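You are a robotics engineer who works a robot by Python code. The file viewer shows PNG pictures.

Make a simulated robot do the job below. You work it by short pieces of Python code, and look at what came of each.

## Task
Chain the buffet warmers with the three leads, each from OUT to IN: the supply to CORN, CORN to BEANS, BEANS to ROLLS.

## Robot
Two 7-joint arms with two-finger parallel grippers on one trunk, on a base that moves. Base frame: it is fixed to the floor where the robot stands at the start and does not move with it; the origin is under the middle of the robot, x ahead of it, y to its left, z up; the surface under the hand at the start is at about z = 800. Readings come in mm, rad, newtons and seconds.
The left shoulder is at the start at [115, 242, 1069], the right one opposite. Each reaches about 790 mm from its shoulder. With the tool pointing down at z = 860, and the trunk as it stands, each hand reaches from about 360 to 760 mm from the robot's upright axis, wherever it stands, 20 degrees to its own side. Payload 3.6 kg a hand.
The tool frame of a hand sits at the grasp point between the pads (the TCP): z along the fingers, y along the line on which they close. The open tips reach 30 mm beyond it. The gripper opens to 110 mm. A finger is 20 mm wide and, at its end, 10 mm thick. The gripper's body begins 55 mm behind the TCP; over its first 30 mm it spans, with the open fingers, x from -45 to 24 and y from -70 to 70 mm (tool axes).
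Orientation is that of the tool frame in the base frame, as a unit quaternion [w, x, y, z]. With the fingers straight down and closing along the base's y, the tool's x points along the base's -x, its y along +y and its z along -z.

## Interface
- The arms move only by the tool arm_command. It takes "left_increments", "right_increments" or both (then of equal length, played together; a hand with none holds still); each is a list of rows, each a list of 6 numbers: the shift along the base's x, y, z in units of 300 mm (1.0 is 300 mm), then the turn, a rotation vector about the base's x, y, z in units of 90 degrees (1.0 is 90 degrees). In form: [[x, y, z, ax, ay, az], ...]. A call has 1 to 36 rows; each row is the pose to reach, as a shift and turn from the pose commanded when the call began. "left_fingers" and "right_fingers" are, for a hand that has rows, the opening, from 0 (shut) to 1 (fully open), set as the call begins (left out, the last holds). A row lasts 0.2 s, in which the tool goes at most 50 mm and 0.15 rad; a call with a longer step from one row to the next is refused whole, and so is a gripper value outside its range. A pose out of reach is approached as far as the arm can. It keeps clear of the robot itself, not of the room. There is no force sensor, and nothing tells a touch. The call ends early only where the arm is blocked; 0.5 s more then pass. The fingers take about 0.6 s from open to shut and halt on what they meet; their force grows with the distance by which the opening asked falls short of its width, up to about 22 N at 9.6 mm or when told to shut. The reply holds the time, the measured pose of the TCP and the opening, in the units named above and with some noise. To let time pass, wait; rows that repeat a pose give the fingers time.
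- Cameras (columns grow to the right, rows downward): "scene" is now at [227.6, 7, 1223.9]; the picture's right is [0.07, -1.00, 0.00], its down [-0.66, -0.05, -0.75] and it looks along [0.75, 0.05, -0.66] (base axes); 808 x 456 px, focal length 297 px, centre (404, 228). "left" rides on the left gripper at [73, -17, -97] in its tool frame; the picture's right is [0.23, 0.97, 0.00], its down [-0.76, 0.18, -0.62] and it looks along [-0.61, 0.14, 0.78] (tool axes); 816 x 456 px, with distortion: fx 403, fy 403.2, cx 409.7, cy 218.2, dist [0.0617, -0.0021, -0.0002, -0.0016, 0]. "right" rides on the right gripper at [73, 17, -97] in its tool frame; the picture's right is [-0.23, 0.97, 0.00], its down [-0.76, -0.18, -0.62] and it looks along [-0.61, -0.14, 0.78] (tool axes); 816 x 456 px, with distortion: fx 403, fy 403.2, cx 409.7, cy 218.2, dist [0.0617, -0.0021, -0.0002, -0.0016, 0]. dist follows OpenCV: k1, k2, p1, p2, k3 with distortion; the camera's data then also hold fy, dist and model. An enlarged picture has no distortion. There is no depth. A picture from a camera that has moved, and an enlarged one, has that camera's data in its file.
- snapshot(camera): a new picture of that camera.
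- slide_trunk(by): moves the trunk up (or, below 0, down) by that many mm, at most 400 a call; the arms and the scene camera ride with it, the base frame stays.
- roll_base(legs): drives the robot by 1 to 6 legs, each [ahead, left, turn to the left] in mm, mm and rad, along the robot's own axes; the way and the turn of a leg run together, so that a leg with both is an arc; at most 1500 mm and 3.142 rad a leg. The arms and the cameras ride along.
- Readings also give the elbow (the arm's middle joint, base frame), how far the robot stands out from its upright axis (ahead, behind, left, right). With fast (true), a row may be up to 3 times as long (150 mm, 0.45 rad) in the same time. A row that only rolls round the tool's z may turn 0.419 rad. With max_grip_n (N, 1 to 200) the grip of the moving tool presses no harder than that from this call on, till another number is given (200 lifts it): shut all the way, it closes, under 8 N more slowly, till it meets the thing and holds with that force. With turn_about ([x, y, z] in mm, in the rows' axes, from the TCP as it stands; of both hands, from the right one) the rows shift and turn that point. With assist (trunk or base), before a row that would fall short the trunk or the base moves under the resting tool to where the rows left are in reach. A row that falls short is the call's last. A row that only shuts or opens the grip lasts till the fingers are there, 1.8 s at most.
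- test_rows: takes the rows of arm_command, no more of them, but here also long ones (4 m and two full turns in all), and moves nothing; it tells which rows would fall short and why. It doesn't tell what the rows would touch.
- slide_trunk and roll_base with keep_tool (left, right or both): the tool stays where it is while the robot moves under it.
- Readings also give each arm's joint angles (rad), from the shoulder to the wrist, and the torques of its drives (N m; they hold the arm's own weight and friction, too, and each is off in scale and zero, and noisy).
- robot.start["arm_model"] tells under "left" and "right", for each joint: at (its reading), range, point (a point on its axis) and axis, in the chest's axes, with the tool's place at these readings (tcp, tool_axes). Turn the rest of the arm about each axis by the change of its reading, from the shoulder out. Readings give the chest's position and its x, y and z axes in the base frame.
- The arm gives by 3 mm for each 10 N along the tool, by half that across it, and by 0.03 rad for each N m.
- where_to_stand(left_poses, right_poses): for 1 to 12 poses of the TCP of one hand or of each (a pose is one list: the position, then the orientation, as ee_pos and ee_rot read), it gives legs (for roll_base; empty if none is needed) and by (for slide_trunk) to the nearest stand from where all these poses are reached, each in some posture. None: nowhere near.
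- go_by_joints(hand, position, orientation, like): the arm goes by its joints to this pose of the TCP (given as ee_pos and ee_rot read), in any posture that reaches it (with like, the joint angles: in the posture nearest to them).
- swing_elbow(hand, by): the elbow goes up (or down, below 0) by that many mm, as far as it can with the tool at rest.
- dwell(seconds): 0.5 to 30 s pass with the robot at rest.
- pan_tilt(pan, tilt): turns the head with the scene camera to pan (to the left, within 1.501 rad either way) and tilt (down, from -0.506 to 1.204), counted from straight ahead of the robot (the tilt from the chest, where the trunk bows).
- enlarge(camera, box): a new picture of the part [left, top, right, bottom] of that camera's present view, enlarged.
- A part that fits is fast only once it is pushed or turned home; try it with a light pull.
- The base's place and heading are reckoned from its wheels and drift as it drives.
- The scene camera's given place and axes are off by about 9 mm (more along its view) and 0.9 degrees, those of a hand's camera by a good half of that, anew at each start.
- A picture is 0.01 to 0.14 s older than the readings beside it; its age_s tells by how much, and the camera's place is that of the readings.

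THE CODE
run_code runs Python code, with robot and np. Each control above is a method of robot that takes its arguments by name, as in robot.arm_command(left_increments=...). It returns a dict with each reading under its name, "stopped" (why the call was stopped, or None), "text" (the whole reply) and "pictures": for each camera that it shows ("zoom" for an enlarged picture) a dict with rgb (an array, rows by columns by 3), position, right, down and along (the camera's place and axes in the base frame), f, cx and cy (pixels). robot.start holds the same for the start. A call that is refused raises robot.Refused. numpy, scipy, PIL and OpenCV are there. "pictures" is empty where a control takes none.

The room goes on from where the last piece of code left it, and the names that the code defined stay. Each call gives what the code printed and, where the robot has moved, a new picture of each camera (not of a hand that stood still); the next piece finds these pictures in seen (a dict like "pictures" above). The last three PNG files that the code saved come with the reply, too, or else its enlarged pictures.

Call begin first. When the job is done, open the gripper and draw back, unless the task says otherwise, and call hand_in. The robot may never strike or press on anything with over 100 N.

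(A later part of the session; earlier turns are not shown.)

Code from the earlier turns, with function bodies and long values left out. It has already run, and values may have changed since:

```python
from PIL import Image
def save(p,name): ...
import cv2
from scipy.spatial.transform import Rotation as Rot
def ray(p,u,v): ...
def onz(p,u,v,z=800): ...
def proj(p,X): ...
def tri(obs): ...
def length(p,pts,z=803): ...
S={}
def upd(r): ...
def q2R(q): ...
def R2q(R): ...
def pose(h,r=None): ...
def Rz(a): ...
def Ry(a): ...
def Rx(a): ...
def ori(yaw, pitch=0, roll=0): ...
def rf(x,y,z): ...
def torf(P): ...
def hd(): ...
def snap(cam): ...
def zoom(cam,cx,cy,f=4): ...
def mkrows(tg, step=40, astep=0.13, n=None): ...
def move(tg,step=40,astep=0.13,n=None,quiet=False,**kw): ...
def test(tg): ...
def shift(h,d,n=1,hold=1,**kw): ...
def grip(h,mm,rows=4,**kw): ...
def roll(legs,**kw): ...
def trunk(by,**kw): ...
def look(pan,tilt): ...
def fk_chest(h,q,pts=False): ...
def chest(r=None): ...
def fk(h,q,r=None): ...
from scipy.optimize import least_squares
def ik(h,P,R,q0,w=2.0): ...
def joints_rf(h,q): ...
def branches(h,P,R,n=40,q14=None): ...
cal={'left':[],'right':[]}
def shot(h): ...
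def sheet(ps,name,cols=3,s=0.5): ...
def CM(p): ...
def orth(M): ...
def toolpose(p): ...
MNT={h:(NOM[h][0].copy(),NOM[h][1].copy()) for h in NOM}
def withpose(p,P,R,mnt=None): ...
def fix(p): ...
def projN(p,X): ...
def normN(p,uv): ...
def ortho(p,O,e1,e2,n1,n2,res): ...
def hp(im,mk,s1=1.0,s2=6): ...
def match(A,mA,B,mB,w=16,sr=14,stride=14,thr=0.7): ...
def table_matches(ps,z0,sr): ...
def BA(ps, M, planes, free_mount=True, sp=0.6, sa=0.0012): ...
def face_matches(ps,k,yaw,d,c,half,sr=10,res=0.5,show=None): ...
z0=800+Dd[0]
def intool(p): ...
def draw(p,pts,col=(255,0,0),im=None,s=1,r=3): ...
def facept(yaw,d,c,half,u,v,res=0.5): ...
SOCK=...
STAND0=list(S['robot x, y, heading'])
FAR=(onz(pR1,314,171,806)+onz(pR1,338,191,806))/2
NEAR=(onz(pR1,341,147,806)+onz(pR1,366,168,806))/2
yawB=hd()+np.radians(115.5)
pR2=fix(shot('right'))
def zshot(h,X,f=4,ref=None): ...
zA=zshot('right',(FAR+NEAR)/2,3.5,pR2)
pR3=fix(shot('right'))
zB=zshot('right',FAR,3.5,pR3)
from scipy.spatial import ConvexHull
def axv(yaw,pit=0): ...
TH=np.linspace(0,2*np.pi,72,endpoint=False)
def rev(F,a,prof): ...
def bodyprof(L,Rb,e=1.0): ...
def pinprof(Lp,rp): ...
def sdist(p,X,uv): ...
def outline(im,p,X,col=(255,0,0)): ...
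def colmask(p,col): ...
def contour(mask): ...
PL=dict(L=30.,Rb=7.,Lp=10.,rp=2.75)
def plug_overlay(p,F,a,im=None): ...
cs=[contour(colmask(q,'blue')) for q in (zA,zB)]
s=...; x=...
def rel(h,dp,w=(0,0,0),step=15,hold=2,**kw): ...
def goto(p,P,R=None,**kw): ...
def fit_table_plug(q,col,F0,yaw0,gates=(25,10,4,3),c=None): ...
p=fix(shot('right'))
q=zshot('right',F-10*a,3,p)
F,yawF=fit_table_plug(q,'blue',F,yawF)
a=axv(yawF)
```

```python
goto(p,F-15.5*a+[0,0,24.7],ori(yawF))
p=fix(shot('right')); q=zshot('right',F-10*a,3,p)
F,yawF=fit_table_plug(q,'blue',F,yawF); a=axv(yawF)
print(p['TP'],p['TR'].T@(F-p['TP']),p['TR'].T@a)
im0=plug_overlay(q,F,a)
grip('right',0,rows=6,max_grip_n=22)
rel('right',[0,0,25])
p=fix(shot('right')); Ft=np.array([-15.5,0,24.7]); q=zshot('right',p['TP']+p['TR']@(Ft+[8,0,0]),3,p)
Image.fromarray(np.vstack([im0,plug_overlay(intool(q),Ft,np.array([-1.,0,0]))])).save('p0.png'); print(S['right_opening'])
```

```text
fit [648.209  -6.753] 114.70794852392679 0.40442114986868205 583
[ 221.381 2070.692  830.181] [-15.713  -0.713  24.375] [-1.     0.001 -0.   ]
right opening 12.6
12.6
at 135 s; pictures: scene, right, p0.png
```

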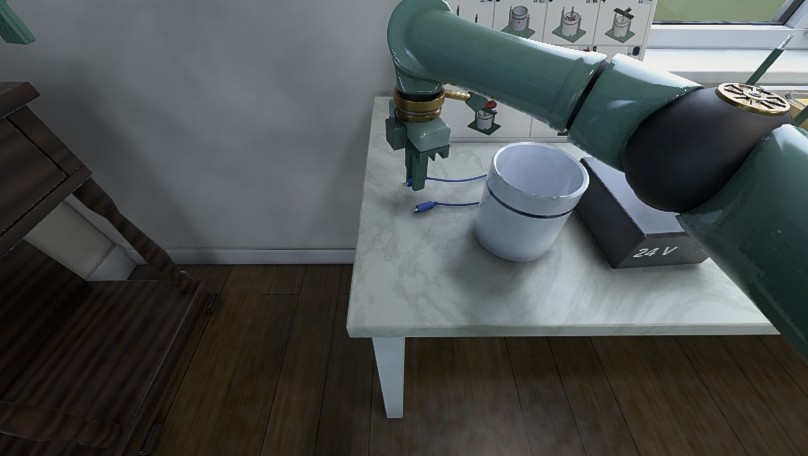

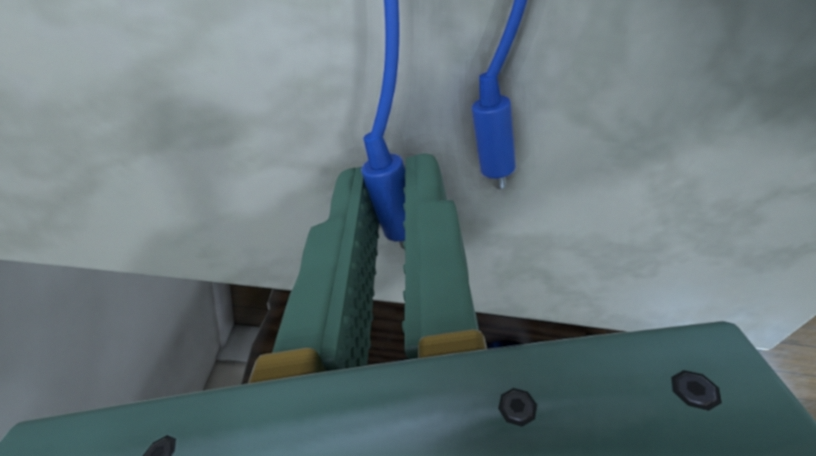

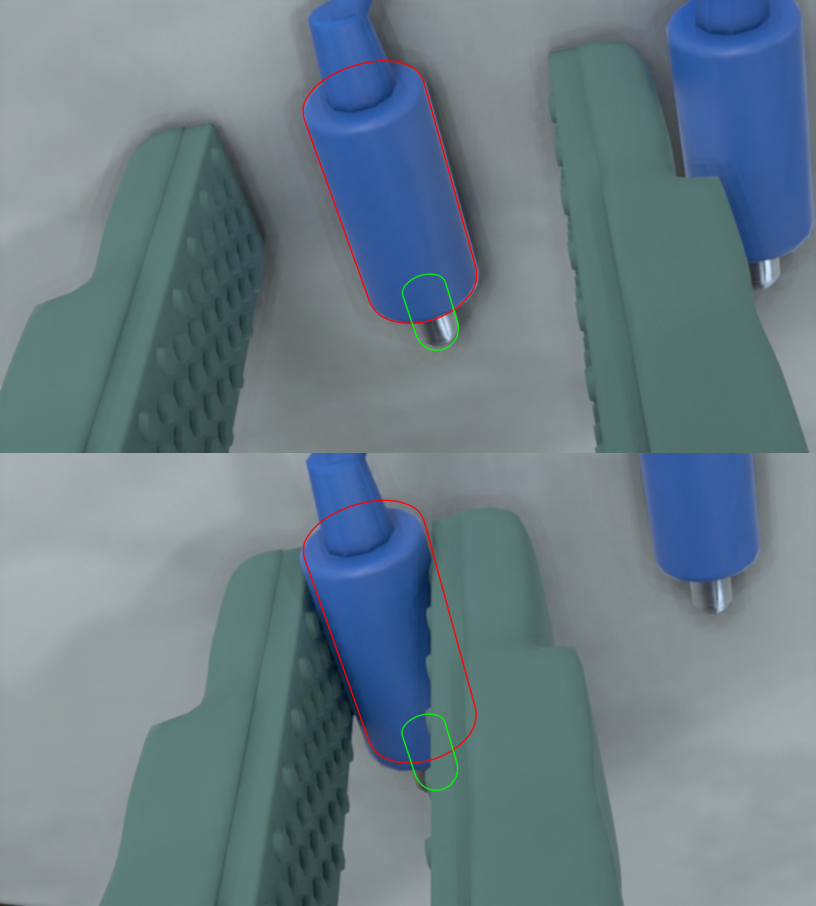

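```python
move({'right':(rf(665,-70,980),ori(yawF))},step=25)
move({'right':(rf(675,-250,1030),ori(hd()+1.75))},step=25)
move({'left':(rf(560,120,1060),ori(yawB))},left_fingers=38/110)
```

```text
right rf [665.672 -70.012 979.9  ] err [ 0.662  0.217 -0.1  ] 0.0023 open 12.6 q [2.135, 0.068, -1.484, 0.787, 2.496, -2.279, -0.429] elb [ 441.905 -237.999 1099.9  ]
right rf [ 673.929 -251.828 1028.9  ] err [-0.702 -1.999 -1.1  ] 0.0031 open 12.6 q [2.25, 0.414, -1.569, 0.834, 2.649, -2.426, -0.374] elb [ 417.015 -339.311 1123.8  ]
left rf [ 559.488  120.043 1058.   ] err [-0.611 -0.056 -2.   ] 0.0032 open 38.1 q [2.442, 0.435, -1.651, 1.419, -1.902, 2.241, -0.916] elb [ 392.722  342.758 1172.9  ]
at 141 s; pictures: scene, right, left
```

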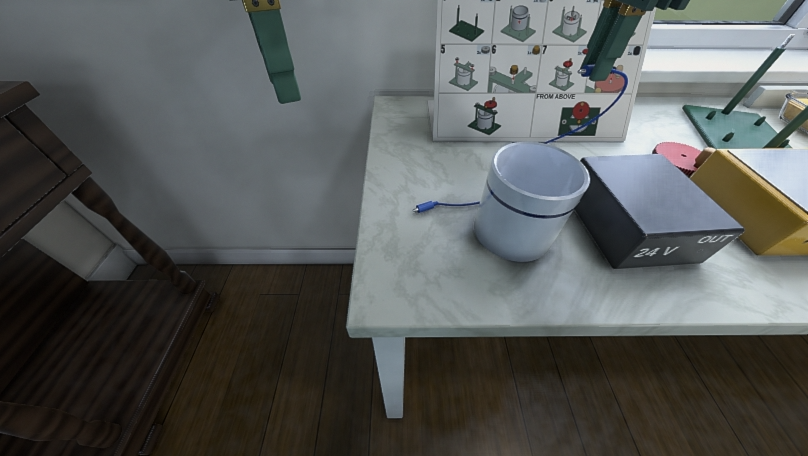

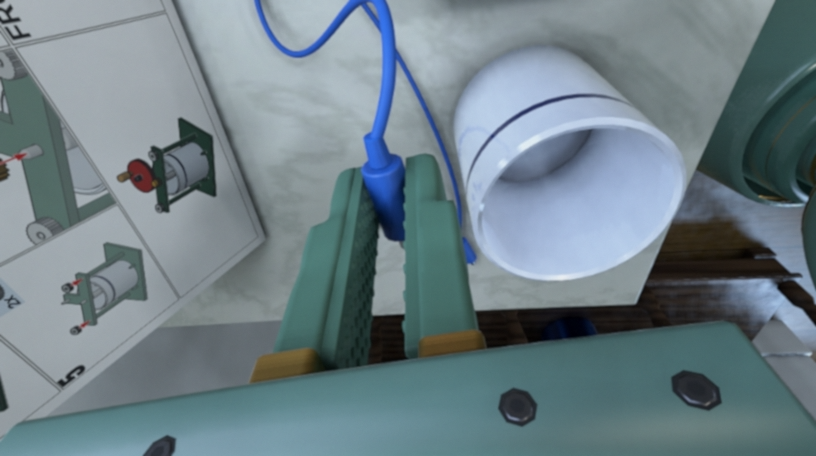

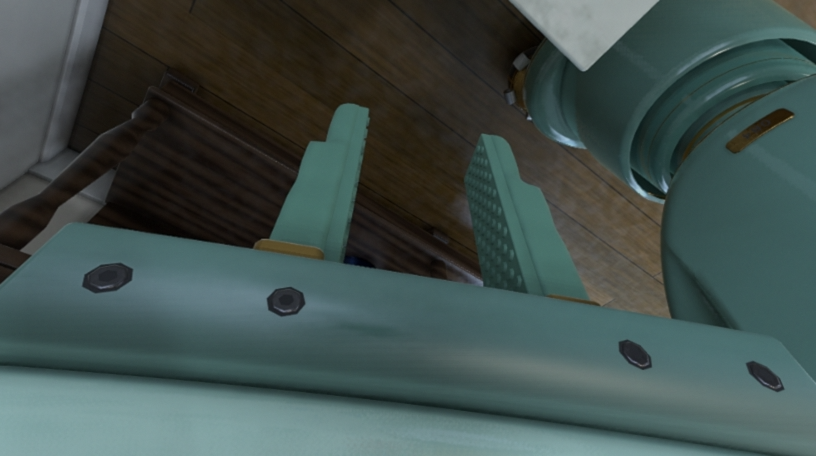

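```python
move({'left':(NEAR+[0,0,180],ori(yawB))},step=30)
move({'left':(NEAR+[0,0,85],ori(yawB))},step=25)
p=fix(shot('left')); q=zshot('left',NEAR,3,p)
F,yawF=fit_table_plug(q,'blue',NEAR+15*axv(yawB),yawB,gates=(40,25,10,4,3)); a=axv(yawF)
Image.fromarray(plug_overlay(q,F,a)).save('p0.png')
sc=snap('scene'); print('leg',torf(onz(sc,395,417,0)))
```

```text
left rf [620.685 -34.169 989.5  ] err [2.374 1.082 3.5  ] 0.0029 open 38.1 q [2.267, -0.113, -1.693, 0.803, -1.922, 2.112, -0.937] elb [ 421.238  175.544 1127.4  ]
left rf [615.764 -34.332 888.4  ] err [-2.426 -0.118 -2.6  ] 0.0045 open 38.1 q [2.079, -0.033, -1.684, 1.014, -1.97, 1.901, -0.705] elb [ 444.231  199.496 1075.7  ]
fit [612.083 -23.619] 114.84440681921318 0.2996576824058934 495
leg [426.171  27.015   0.   ]
at 145 s; pictures: scene, left, p0.png
```

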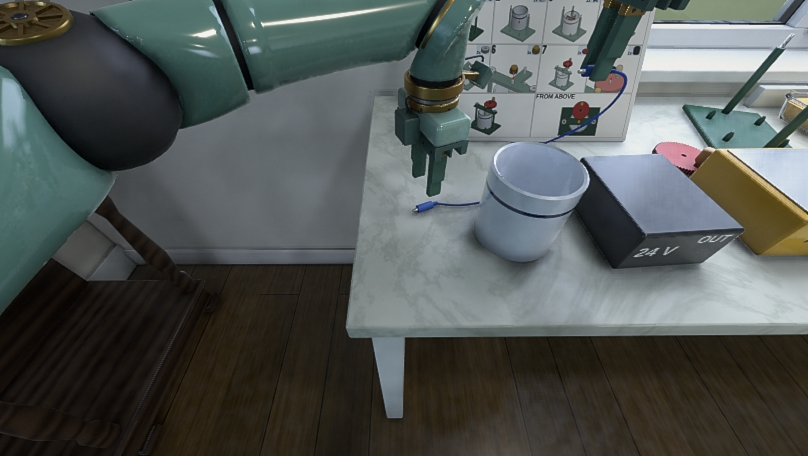

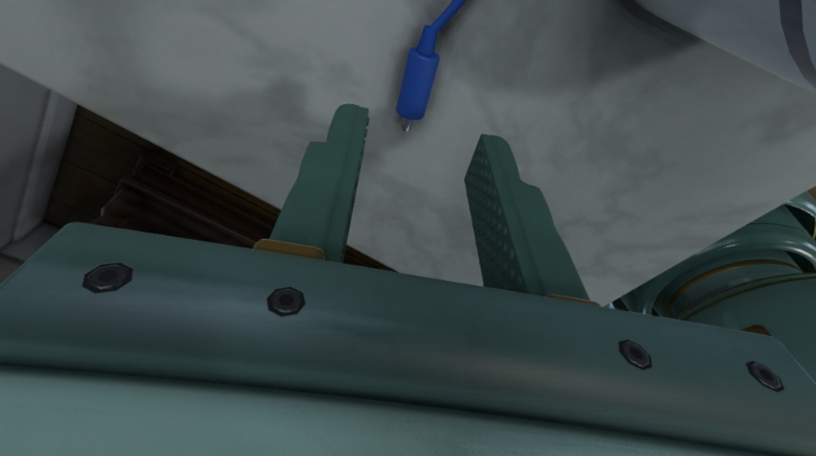

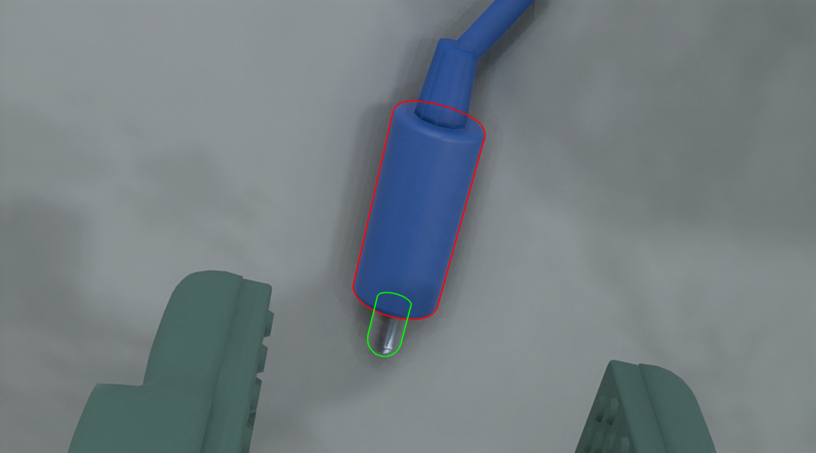

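```python
def pick(h,p,F,yawF,fitter):
    a=axv(yawF)
    goto(p,F-15.5*a+[0,0,37],ori(yawF))
    p=fix(shot(h)); q=zshot(h,F-10*a,3,p)
    F,yawF=fitter(q,F,yawF); a=axv(yawF)
    print(p['TP'],p['TR'].T@(F-p['TP']),p['TR'].T@a)
    goto(p,F-15.5*a+[0,0,24.7],ori(yawF))
    p=fix(shot(h)); q=zshot(h,F-10*a,3,p)
    F,yawF=fitter(q,F,yawF); a=axv(yawF)
    Ft=p['TR'].T@(F-p['TP']); print(p['TP'],Ft,p['TR'].T@a)
    im0=plug_overlay(q,F,a)
    if abs(Ft[1])>4 or abs(Ft[0]+15.5)>3 or abs(Ft[2]-24.7)>2.5:
        Image.fromarray(im0).save('p0.png'); print('not closing'); return
    grip(h,0,rows=6,max_grip_n=22)
    rel(h,[0,0,25])
    p=fix(shot(h)); Ft[1]=0; q=zshot(h,p['TP']+p['TR']@(Ft+[8,0,0]),3,p)
    Image.fromarray(np.vstack([im0,plug_overlay(intool(q),Ft,np.array([-1.,0,0]))])).save('p0.png'); print(S[h+'_opening'])
    return Ft
FtL=pick('left',p,F,yawF,lambda q,F,y:fit_table_plug(q,'blue',F,y))
```

```text
fit [611.906 -23.944] 114.60675155878249 0.3513319626243572 574
[ 190.631 2047.534  842.479] [-16.074   0.9    36.698] [-1.    -0.002  0.001]
fit [612.315 -23.15 ] 114.4885627809722 0.4838751883570467 598
[ 189.56  2048.138  831.189] [-15.52   -0.29   25.408] [-1.    -0.003  0.002]
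left opening 12.6
12.6
at 151 s; pictures: scene, left, p0.png
```

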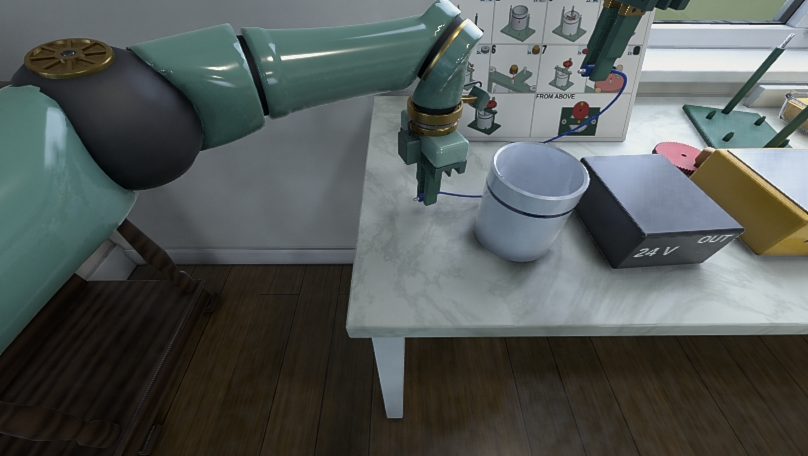

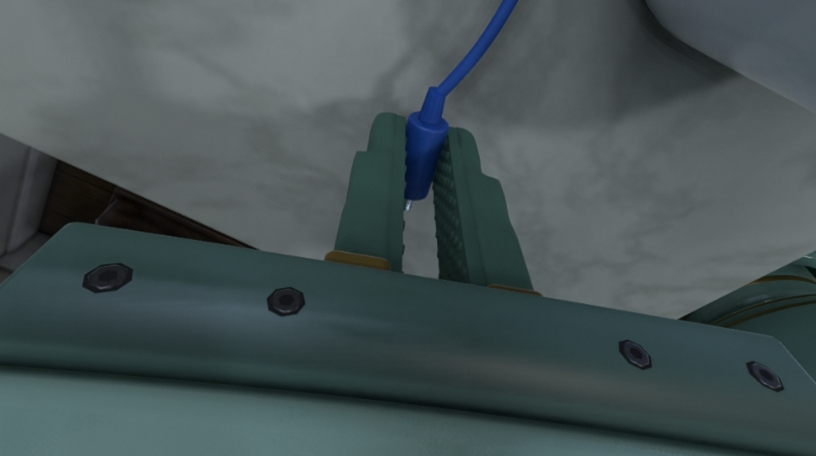

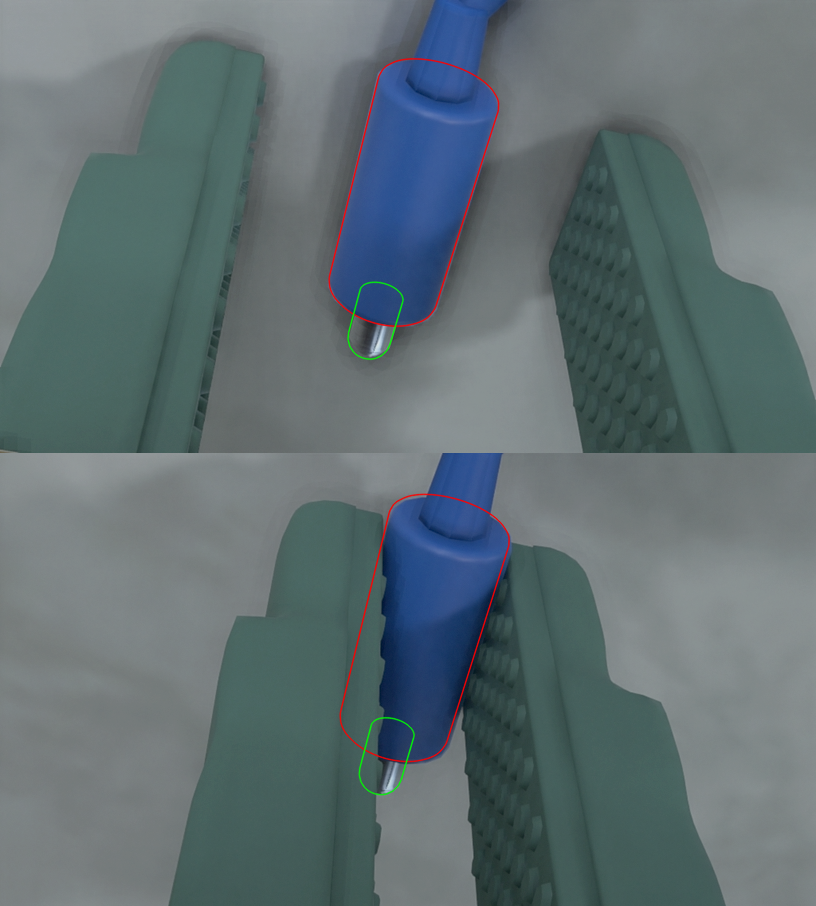

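```python
move({'left':(rf(630,-30,980),ori(yawF))},step=25)
tilt=Rz(hd())@Ry(-0.35)@Rz(-hd())
move({'left':(rf(660,-20,1120),tilt@ori(hd()+1.6)),'right':(rf(670,-270,1120),tilt@ori(hd()+1.5))},step=20)
trunk(160)
look(-0.15,0.6)
```

```text
left rf [630.935 -29.132 982.7  ] err [0.752 1.131 2.7  ] 0.0044 open 12.6 q [2.262, -0.134, -1.742, 0.733, -1.883, 2.096, -0.995] elb [ 422.425  166.45  1124.9  ]
left rf [ 659.562  -20.74  1117.5  ] err [-0.289 -0.91  -2.5  ] 0.0066 open 12.6 q [2.498, -0.178, -1.761, 0.583, -1.911, 2.014, -1.459] elb [ 388.232  157.205 1186.6  ]
right rf [ 671.1   -269.004 1122.1  ] err [0.889 1.088 2.1  ] 0.0043 open 12.6 q [2.396, 0.559, -1.494, 1.077, 2.389, -2.211, -0.19] elb [ 384.479 -386.673 1157.5  ]
trunk [-174.0, 589.0] None [704.0, 316.0, 308.0, 438.0] [ 105.636   -4.745 1059.6  ]
at 158 s; pictures: scene, right, left
```

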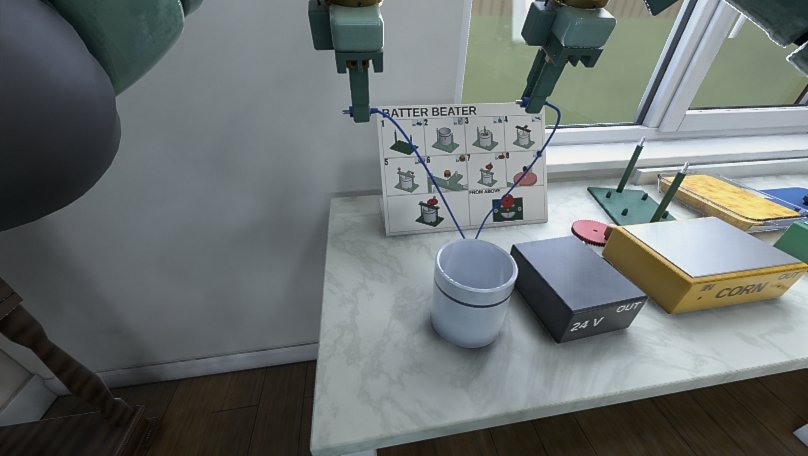

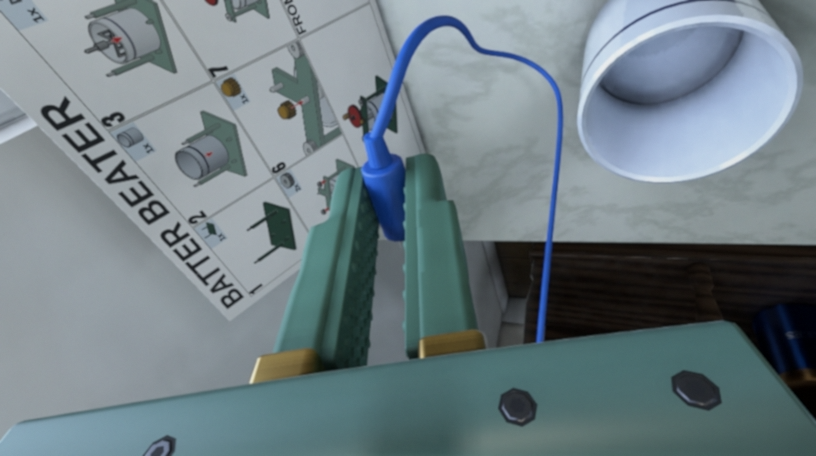

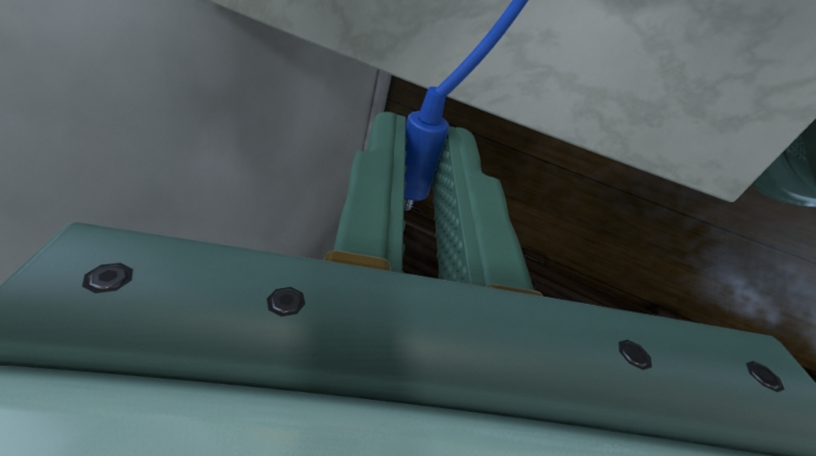

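```python
move({'left':(rf(650,110,1190),tilt@ori(hd()+1.5)),'right':(rf(650,-310,1190),tilt@ori(hd()+1.2))},step=20)
s1=snap('scene'); save(s1,'p0.png')
trunk(100)
```

```text
left rf [ 647.171  109.416 1191.   ] err [-2.665 -1.013  1.   ] 0.0045 open 12.6 q [2.55, 0.154, -1.798, 0.819, -1.911, 2.073, -1.696] elb [ 368.017  258.117 1250.   ]
right rf [ 650.065 -310.656 1190.4  ] err [ 0.189 -0.531  0.4  ] 0.0074 open 12.6 q [2.463, 0.564, -1.578, 0.93, 2.485, -2.262, 0.002] elb [ 351.898 -385.534 1211.4  ]
trunk [-274.0, 489.0] None [687.0, 316.0, 302.0, 395.0] [  65.34    -2.413 1157.1  ]
at 162 s; pictures: scene, right, left, p0.png
```

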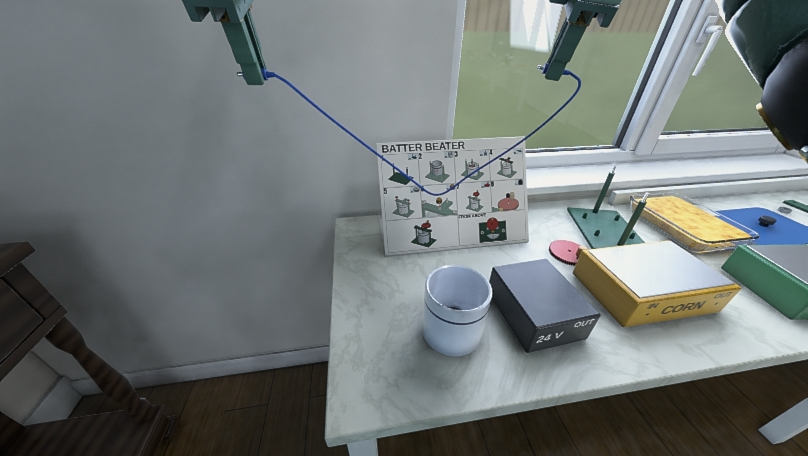

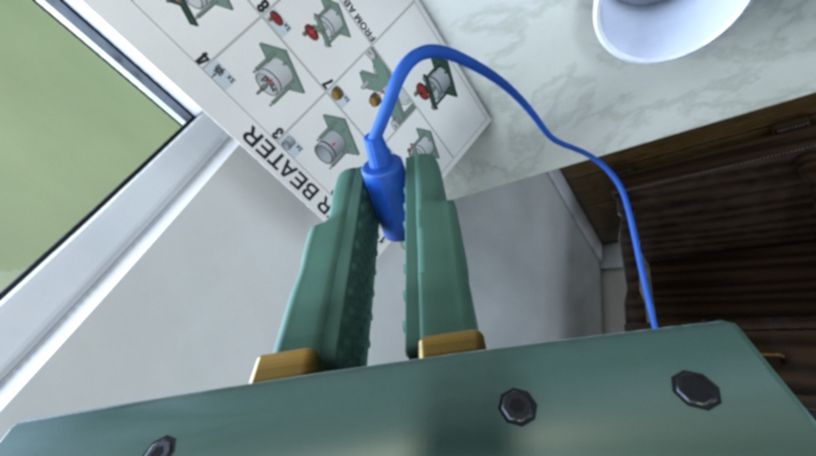

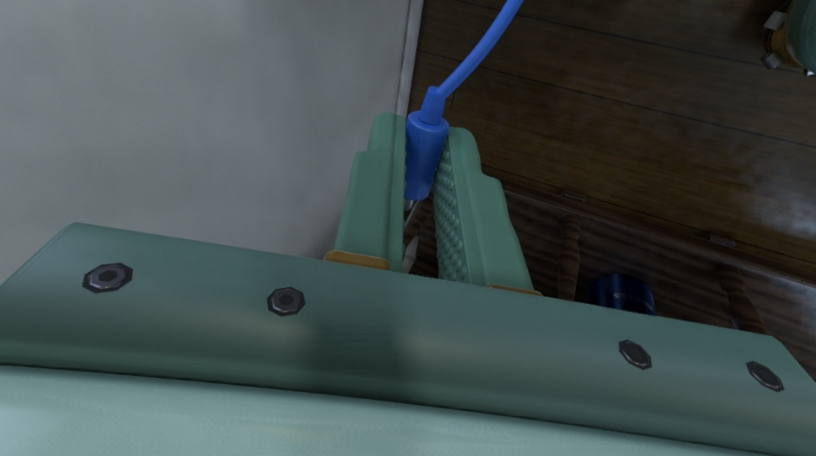

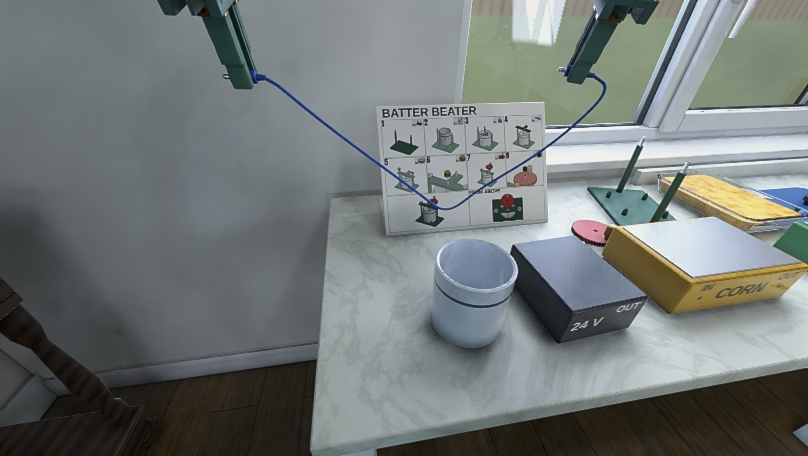

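```python
move({'left':(rf(490,180,1260),ori(hd()+0.3)),'right':(rf(490,-170,1260),ori(hd()+0.3))},step=25,astep=0.1)
def leg_to(X,Y,H):
    d=torf([X,Y,0]); return [float(d[0]),float(d[1]),float(H-hd())]
tgt=np.array([STAND0[0],STAND0[1],0])+Rz(STAND0[2])@[0,-35,0]
l=leg_to(tgt[0],tgt[1],hd()); print(l)
roll([l]); look(0,0.85)
for k,(X,y) in SOCK.items(): print(k,torf(X),y-hd())
```

```text
left rf [ 549.951  153.783 1271.6  ] err [ 63.852 -14.295  11.6  ] 0.4723 open 12.6 q [2.602, 0.332, -2.068, 1.11, -1.524, 2.051, -2.424] elb [ 293.022  316.195 1371.7  ]
right rf [ 553.765 -225.922 1272.3  ] err [ 73.264 -42.727  12.3  ] 0.3767 open 12.6 q [2.407, 0.487, -1.676, 1.117, 2.873, -2.482, 0.976] elb [ 314.257 -366.4   1328.9  ]
[-17.4962251164172, -492.0325126715463, 0.0]
base [-347.0, 1475.5, 0.195] None [597.0, 316.0, 397.0, 432.0]
supOUT [524.081  90.741 838.25 ] 0.08287022713879538
cornIN [542.738 -74.644 838.   ] 0.025224768133978143
cornOUT [ 547.001 -243.591  838.   ] 0.025224768133978143
at 169 s; pictures: scene, right, left
```

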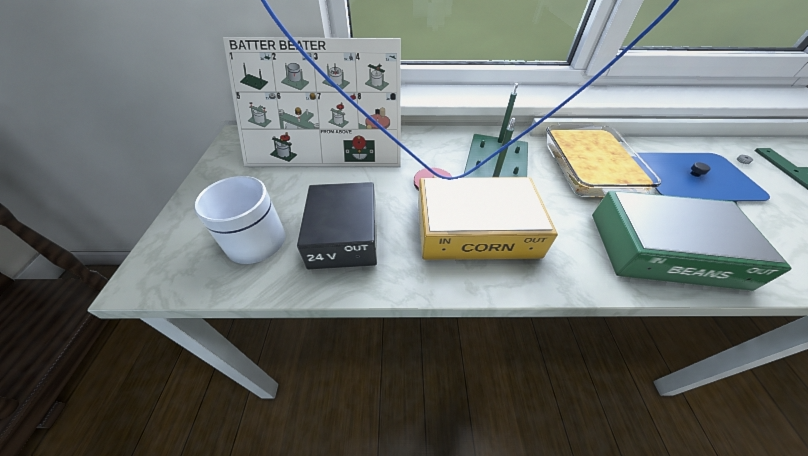

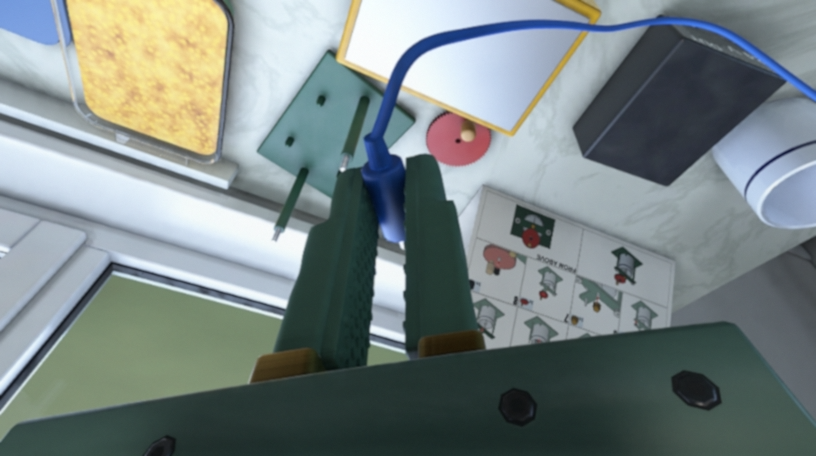

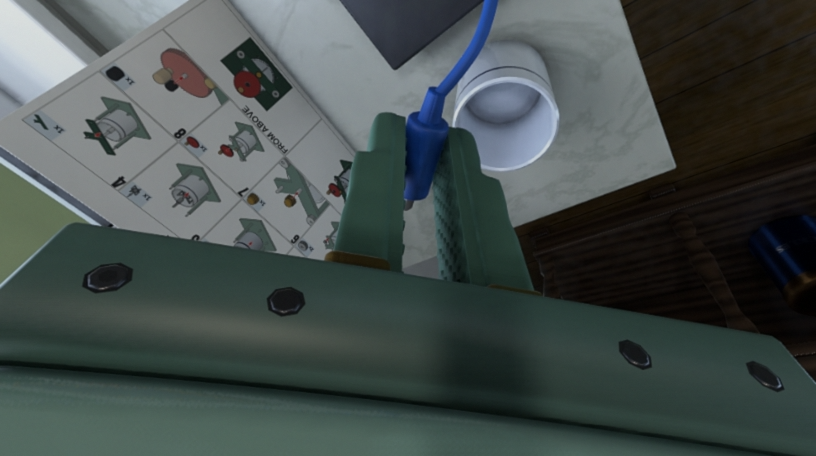

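```python
def move(tg,step=40,astep=0.13,n=None,quiet=False,**kw):
    rows=mkrows(tg,step,astep,n)
    N=len(next(iter(rows.values())))
    while N>35:
        r=upd(robot.arm_command(**{k:v[:30] for k,v in rows.items()},**kw))
        if r['stopped']: print('STOPPED',r['stopped']); return r
        rows=mkrows(tg,step,astep); N2=len(next(iter(rows.values())))
        if N2>=N-20: raise RuntimeError('fell short '+r['text'])
        N=N2
    r=upd(robot.arm_command(**{k:v+[v[-1]] for k,v in rows.items()},**kw))
    if r['stopped']: print('STOPPED',r['stopped'])
    bad=False
    for h,(P,R) in tg.items():
        P1,R1=pose(h); e=0 if P is None else np.linalg.norm(P1-P); ea=0 if R is None else Rot.from_matrix(R1@R.T).magnitude()
        if e>9 or ea>0.04: bad=True
        if not quiet or bad: print(h,'rf',torf(P1),'err',round(e,1),round(ea,4),'open',S[h+'_opening'],'q',S[h+'_joint angles'],'elb',torf(S[h+'_elbow']))
    if bad or r['stopped']: raise RuntimeError('fell short: '+r['text'])
    return r
tg={'left':(rf(480,150,1130),ori(hd()+0.5)),'right':(rf(480,-170,1130),ori(hd()+0.5))}
test(tg)
move(tg,step=25,astep=0.1)
```

```text
every row is in reach
left rf [ 479.346  148.432 1128.7  ] err 2.1 0.0022 open 12.6 q [2.459, 0.543, -2.002, 1.712, -1.538, 1.782, -2.185] elb [ 304.135  377.626 1328.6  ]
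right rf [ 480.995 -171.45  1129.3  ] err 1.9 0.0032 open 12.6 q [2.244, 0.656, -1.709, 1.728, 2.684, -2.066, 1.269] elb [ 316.233 -406.989 1275.7  ]
at 172 s; pictures: scene, right, left
```

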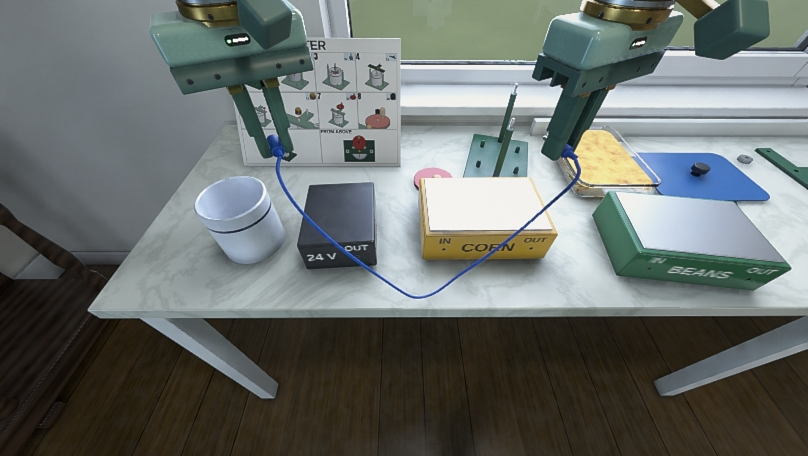

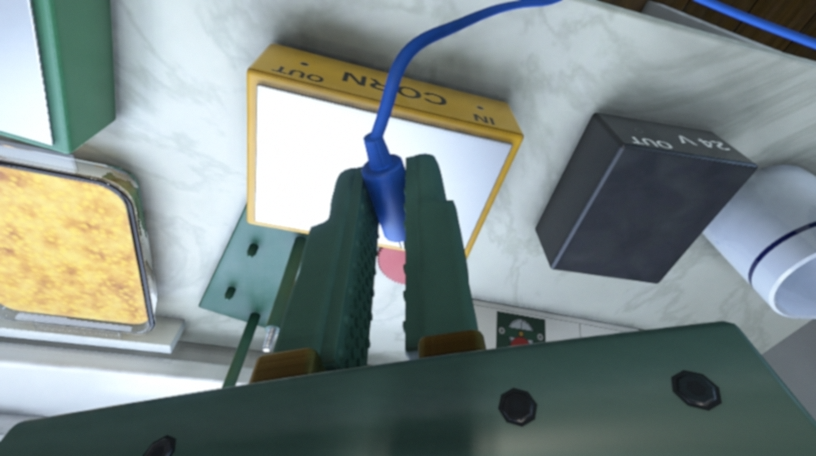

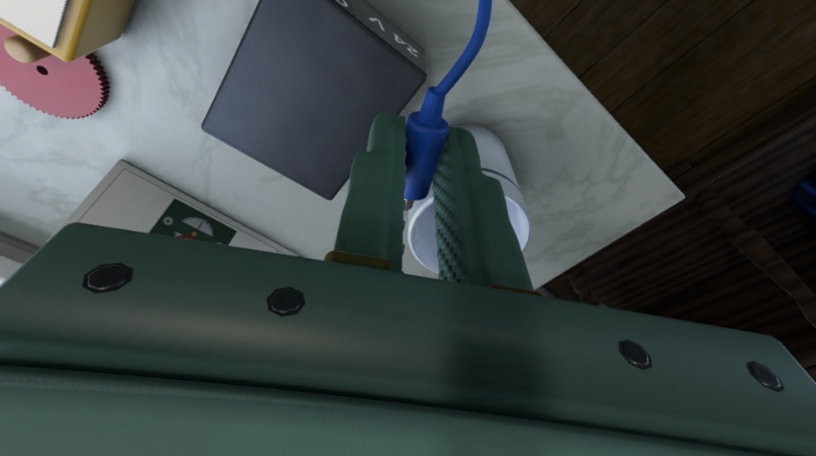

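```python
trunk(-90)
fullR=cal['right'][0]; fullL=cal['left'][0]
def px(h,P,R,X): return projN(withpose(fullR if h=='right' else fullL,P,R),np.array(X,float))
X,yS=SOCK['supOUT']
for (x,y,zz,yaw,pit) in [(470,-90,880,0.6,0.3),(470,-90,900,0.5,0.3),(460,-80,900,0.5,0.4),(470,-90,900,0.4,0.3),(470,-100,900,1.2,0.4)]:
    P=rf(x,y,zz);R=ori(hd()+yaw,pit); c=P+R@MNT['right'][0]; print(px('right',P,R,X),px('right',P,R,X-45*axv(yS)),torf(c),ik('right',P,R,np.array(S['right_joint angles'])))
P=X-45*axv(yS)+[0,0,25]; print(ik('left',P,ori(yS),np.array(S['left_joint angles'])))
```

```text
trunk [-181.0, 582.0] None [534.0, 316.0, 471.0, 489.0] [ 100.588   -0.092 1067.7  ]
[638.546 270.861] [704.79 230.52] [ 374.712 -127.197  943.129] (array([ 2.004,  0.644, -1.742,  2.19 ,  1.812, -1.501,  1.426]), np.float64(0.031991308879505645))
[655.595 228.056] [718.552 178.952] [ 371.474 -117.498  963.129] (array([ 2.073,  0.627, -1.745,  2.192,  1.876, -1.532,  1.546]), np.float64(0.030537196264083407))
[623.613 211.289] [681.797 167.238] [ 356.38  -110.281  952.865] (array([ 2.03 ,  0.633, -1.712,  2.283,  1.737, -1.54 ,  1.662]), np.float64(0.03615122632079851))
[687.41  211.124] [753.29  154.537] [ 369.221 -107.524  963.129] (array([ 2.092,  0.608, -1.763,  2.193,  1.875, -1.549,  1.672]), np.float64(0.031529754587807095))
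[468.938 270.427] [522.066 252.114] [ 410.255 -189.914  952.865] (array([ 1.928,  0.8  , -1.617,  2.171,  1.937, -1.364,  0.572]), np.float64(0.03582759369953911))
(array([ 2.086,  0.469, -1.878,  1.921, -1.897,  1.566, -2.119]), np.float64(0.009169775050661641))
at 174 s; pictures: scene, right, left
```

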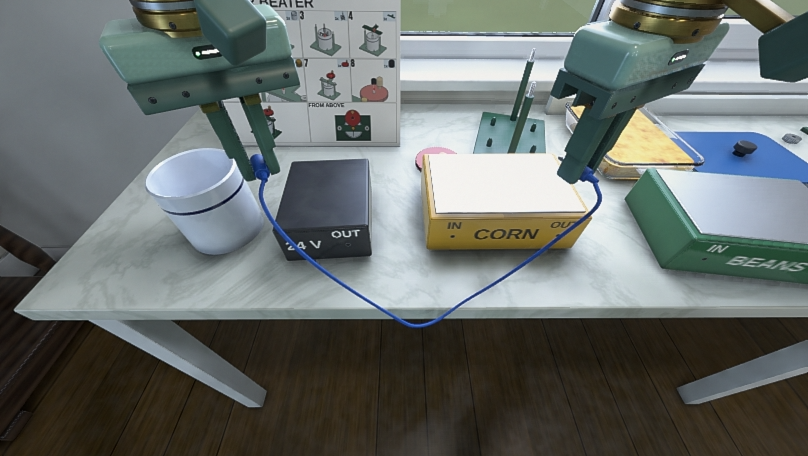

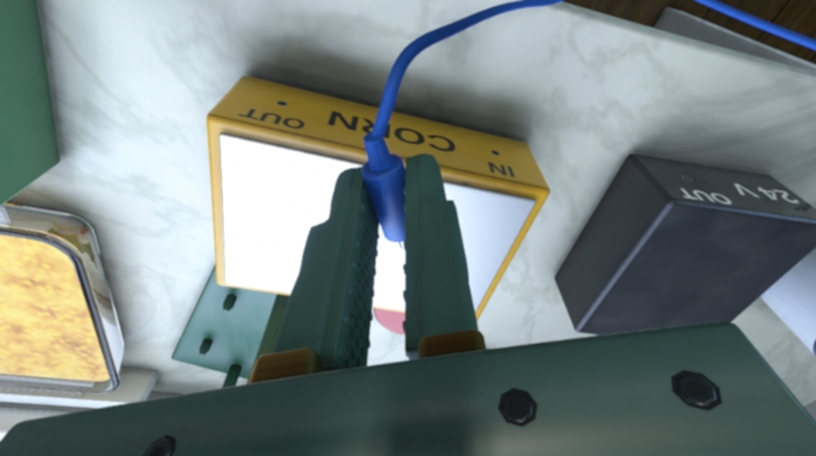

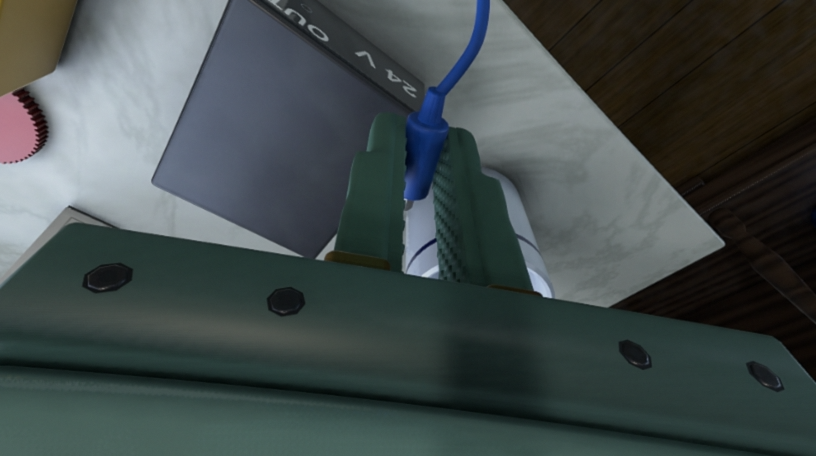

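```python
move({'left':(rf(480,100,980),ori(yS)),'right':(rf(490,-130,990),ori(hd()+0.55,0.2))},step=20,astep=0.1)
move({'left':(X-50*axv(yS)+[0,0,25],ori(yS)),'right':(rf(475,-112,900),ori(hd()+0.65,0.3))},step=20,astep=0.1)
pl=fix(shot('left')); pr=fix(shot('right'))
zl=zshot('left',X-12*axv(yS),2.5,pl); zr=zshot('right',X-25*axv(yS),4,pr)
Image.fromarray(np.vstack([draw(zl,[X]),draw(zr,[X])])).save('p0.png')
```

```text
left rf [481.58   99.879 979.2  ] err 1.9 0.0061 open 12.6 q [2.323, 0.504, -1.792, 1.871, -1.728, 1.78, -2.314] elb [ 376.802  367.249 1186.4  ]
right rf [ 490.558 -127.674  989.4  ] err 2.6 0.0014 open 12.6 q [2.307, 0.693, -1.724, 2.023, 2.32, -1.682, 1.272] elb [ 353.586 -420.686 1174.1  ]
left rf [473.021  86.993 864.9  ] err 2.1 0.0023 open 12.6 q [2.093, 0.475, -1.874, 1.951, -1.895, 1.564, -2.096] elb [ 399.171  362.321 1125.3  ]
right rf [ 476.265 -112.822  901.1  ] err 1.9 0.0047 open 12.6 q [2.075, 0.726, -1.745, 2.199, 1.895, -1.487, 1.283] elb [ 368.543 -425.985 1112.7  ]
at 179 s; pictures: scene, right, left, p0.png
```

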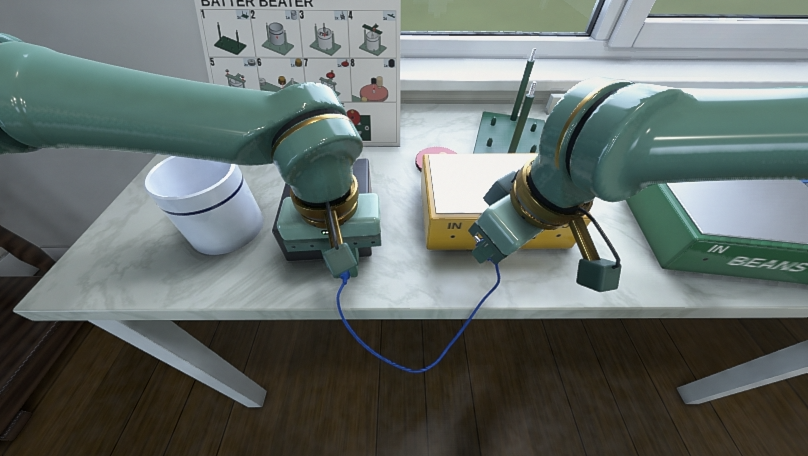

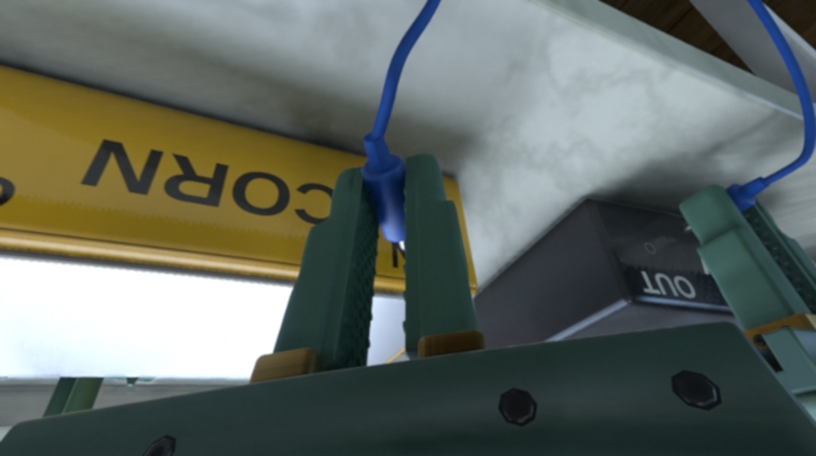

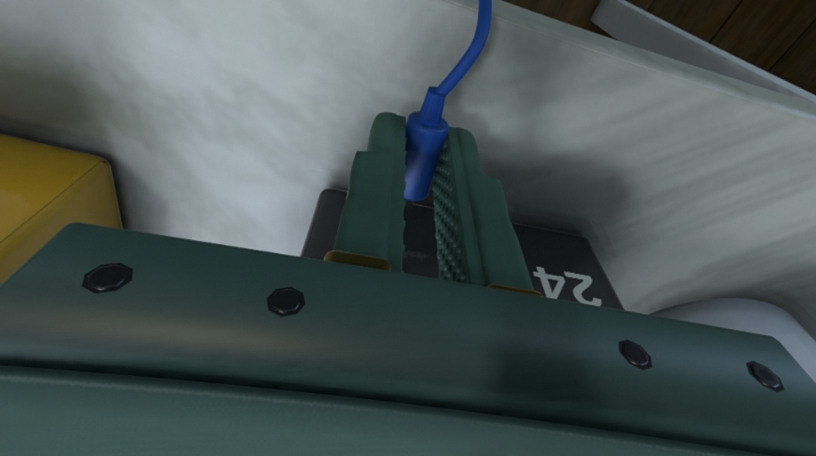

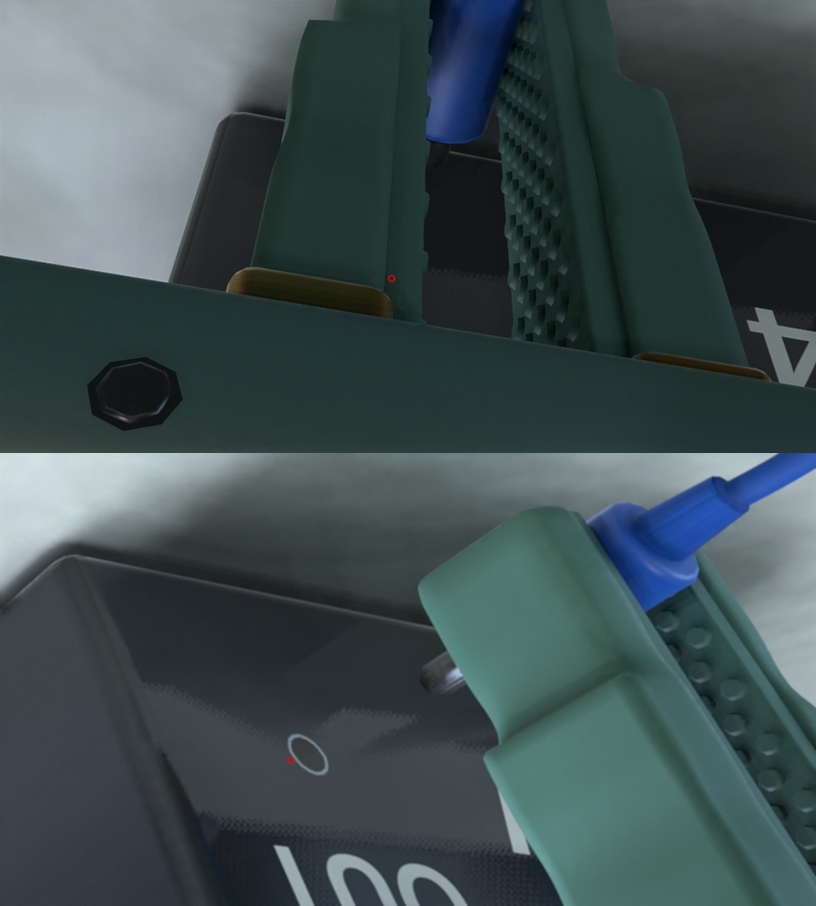

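```python
def nvec(y): return axv(y), np.array([-np.sin(y),np.cos(y),0])
n_,l_=nvec(yS)
rel('left',12*n_-7*l_)
def gam(p,g=0.6): return np.ascontiguousarray(np.clip(255*(np.asarray(p['rgb'])/255.)**g,0,255).astype(np.uint8))
def views(h,X,n,fo=4.5,fs=6):
    o='right' if h=='left' else 'left'
    a=fix(shot(h)); b=snap(o); b['S']=a['S']; b=fix(b)
    za=zshot(h,(X+a['TP']+a['TR']@[-15,0,25])/2,fo,a); zb=zshot(o,(X+a['TP']+a['TR']@[-5,0,25])/2,fs,b)
    return a,b,za,zb
pl,pr,zl,zr=views('left',X,n_,4.5,5)
Image.fromarray(gam(zl)).save('p0.png');Image.fromarray(gam(zr)).save('p1.png')
```

```text
at 180 s; pictures: scene, left, p0.png, p1.png
```

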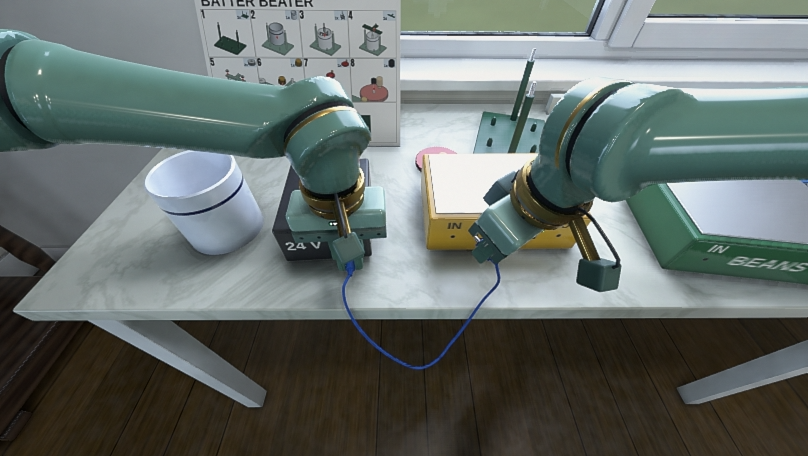

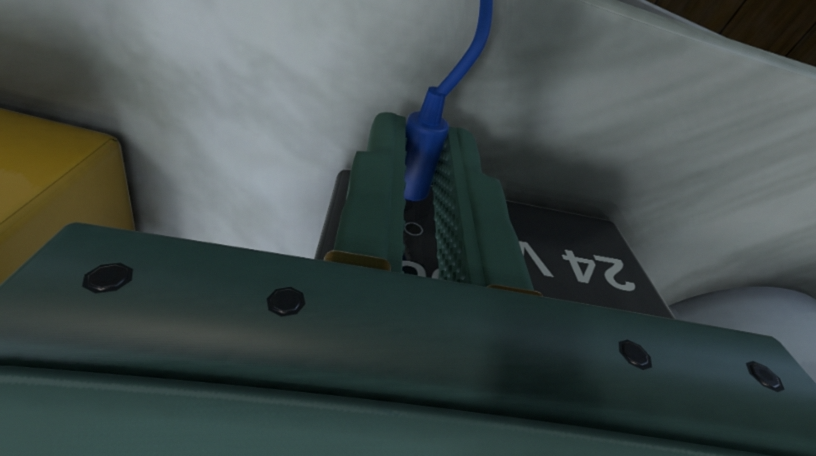

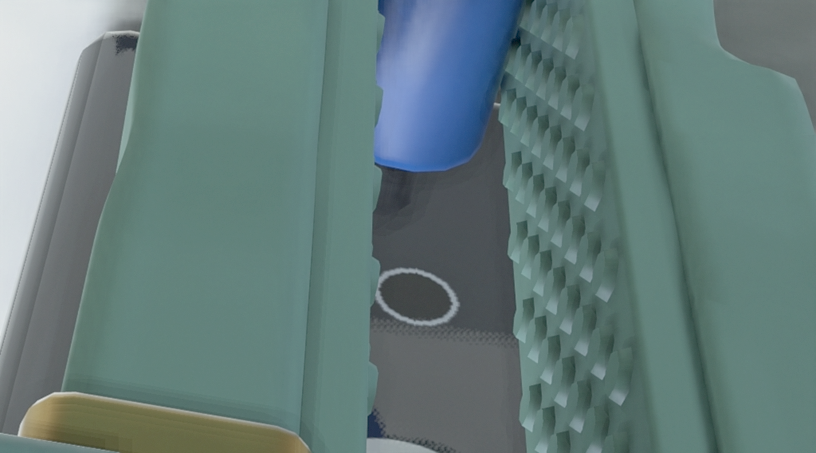

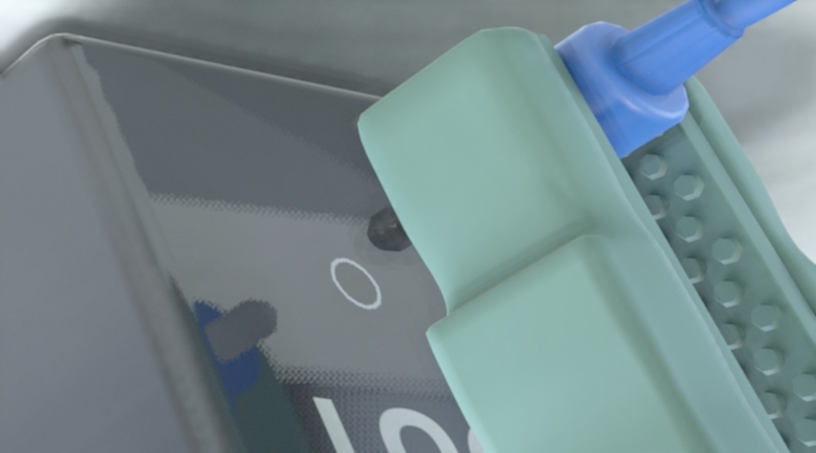

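```python
Xs,res=tri([(zl,417,296.5),(zr,356,283)]); print(torf(Xs),res,Xs-X)
Tp,res=tri([(zl,378,179),(zr,389,228)]); print(torf(Tp),res,'tool',pl['TR'].T@(Tp-pl['TP']))
d=Xs-Tp; print('socket - ball centre (n,l,z)',d@n_,d@l_,d[2], 'tool axis',pl['TR'][:,0]@n_,pl['TR'][:,0]@l_,pl['TR'][2,0])
Fw=pl['TP']+pl['TR']@FtL; aw=-pl['TR'][:,0]
ia=plug_overlay(zl,Fw,aw); ib=plug_overlay(zr,Fw,aw)
for q,im in((zl,ia),(zr,ib)): outline(im,q,rev(Xs,n_,[(0,4.0)]),(255,255,0))
Image.fromarray(np.vstack([ia,ib])).save('p0.png')
```

```text
[520.236  89.603 839.314] [0.127 0.127] [-3.551 -1.861  1.064]
[509.257  82.426 838.812] [0.235 0.235] tool [-21.917  -0.188  25.292]
socket - ball centre (n,l,z) 11.53595327837049 6.244142851601712 0.5019396804743792 tool axis -0.9999999736985247 4.1599096808170475e-05 0.00022554925214644304
at 180 s; pictures: p0.png
```

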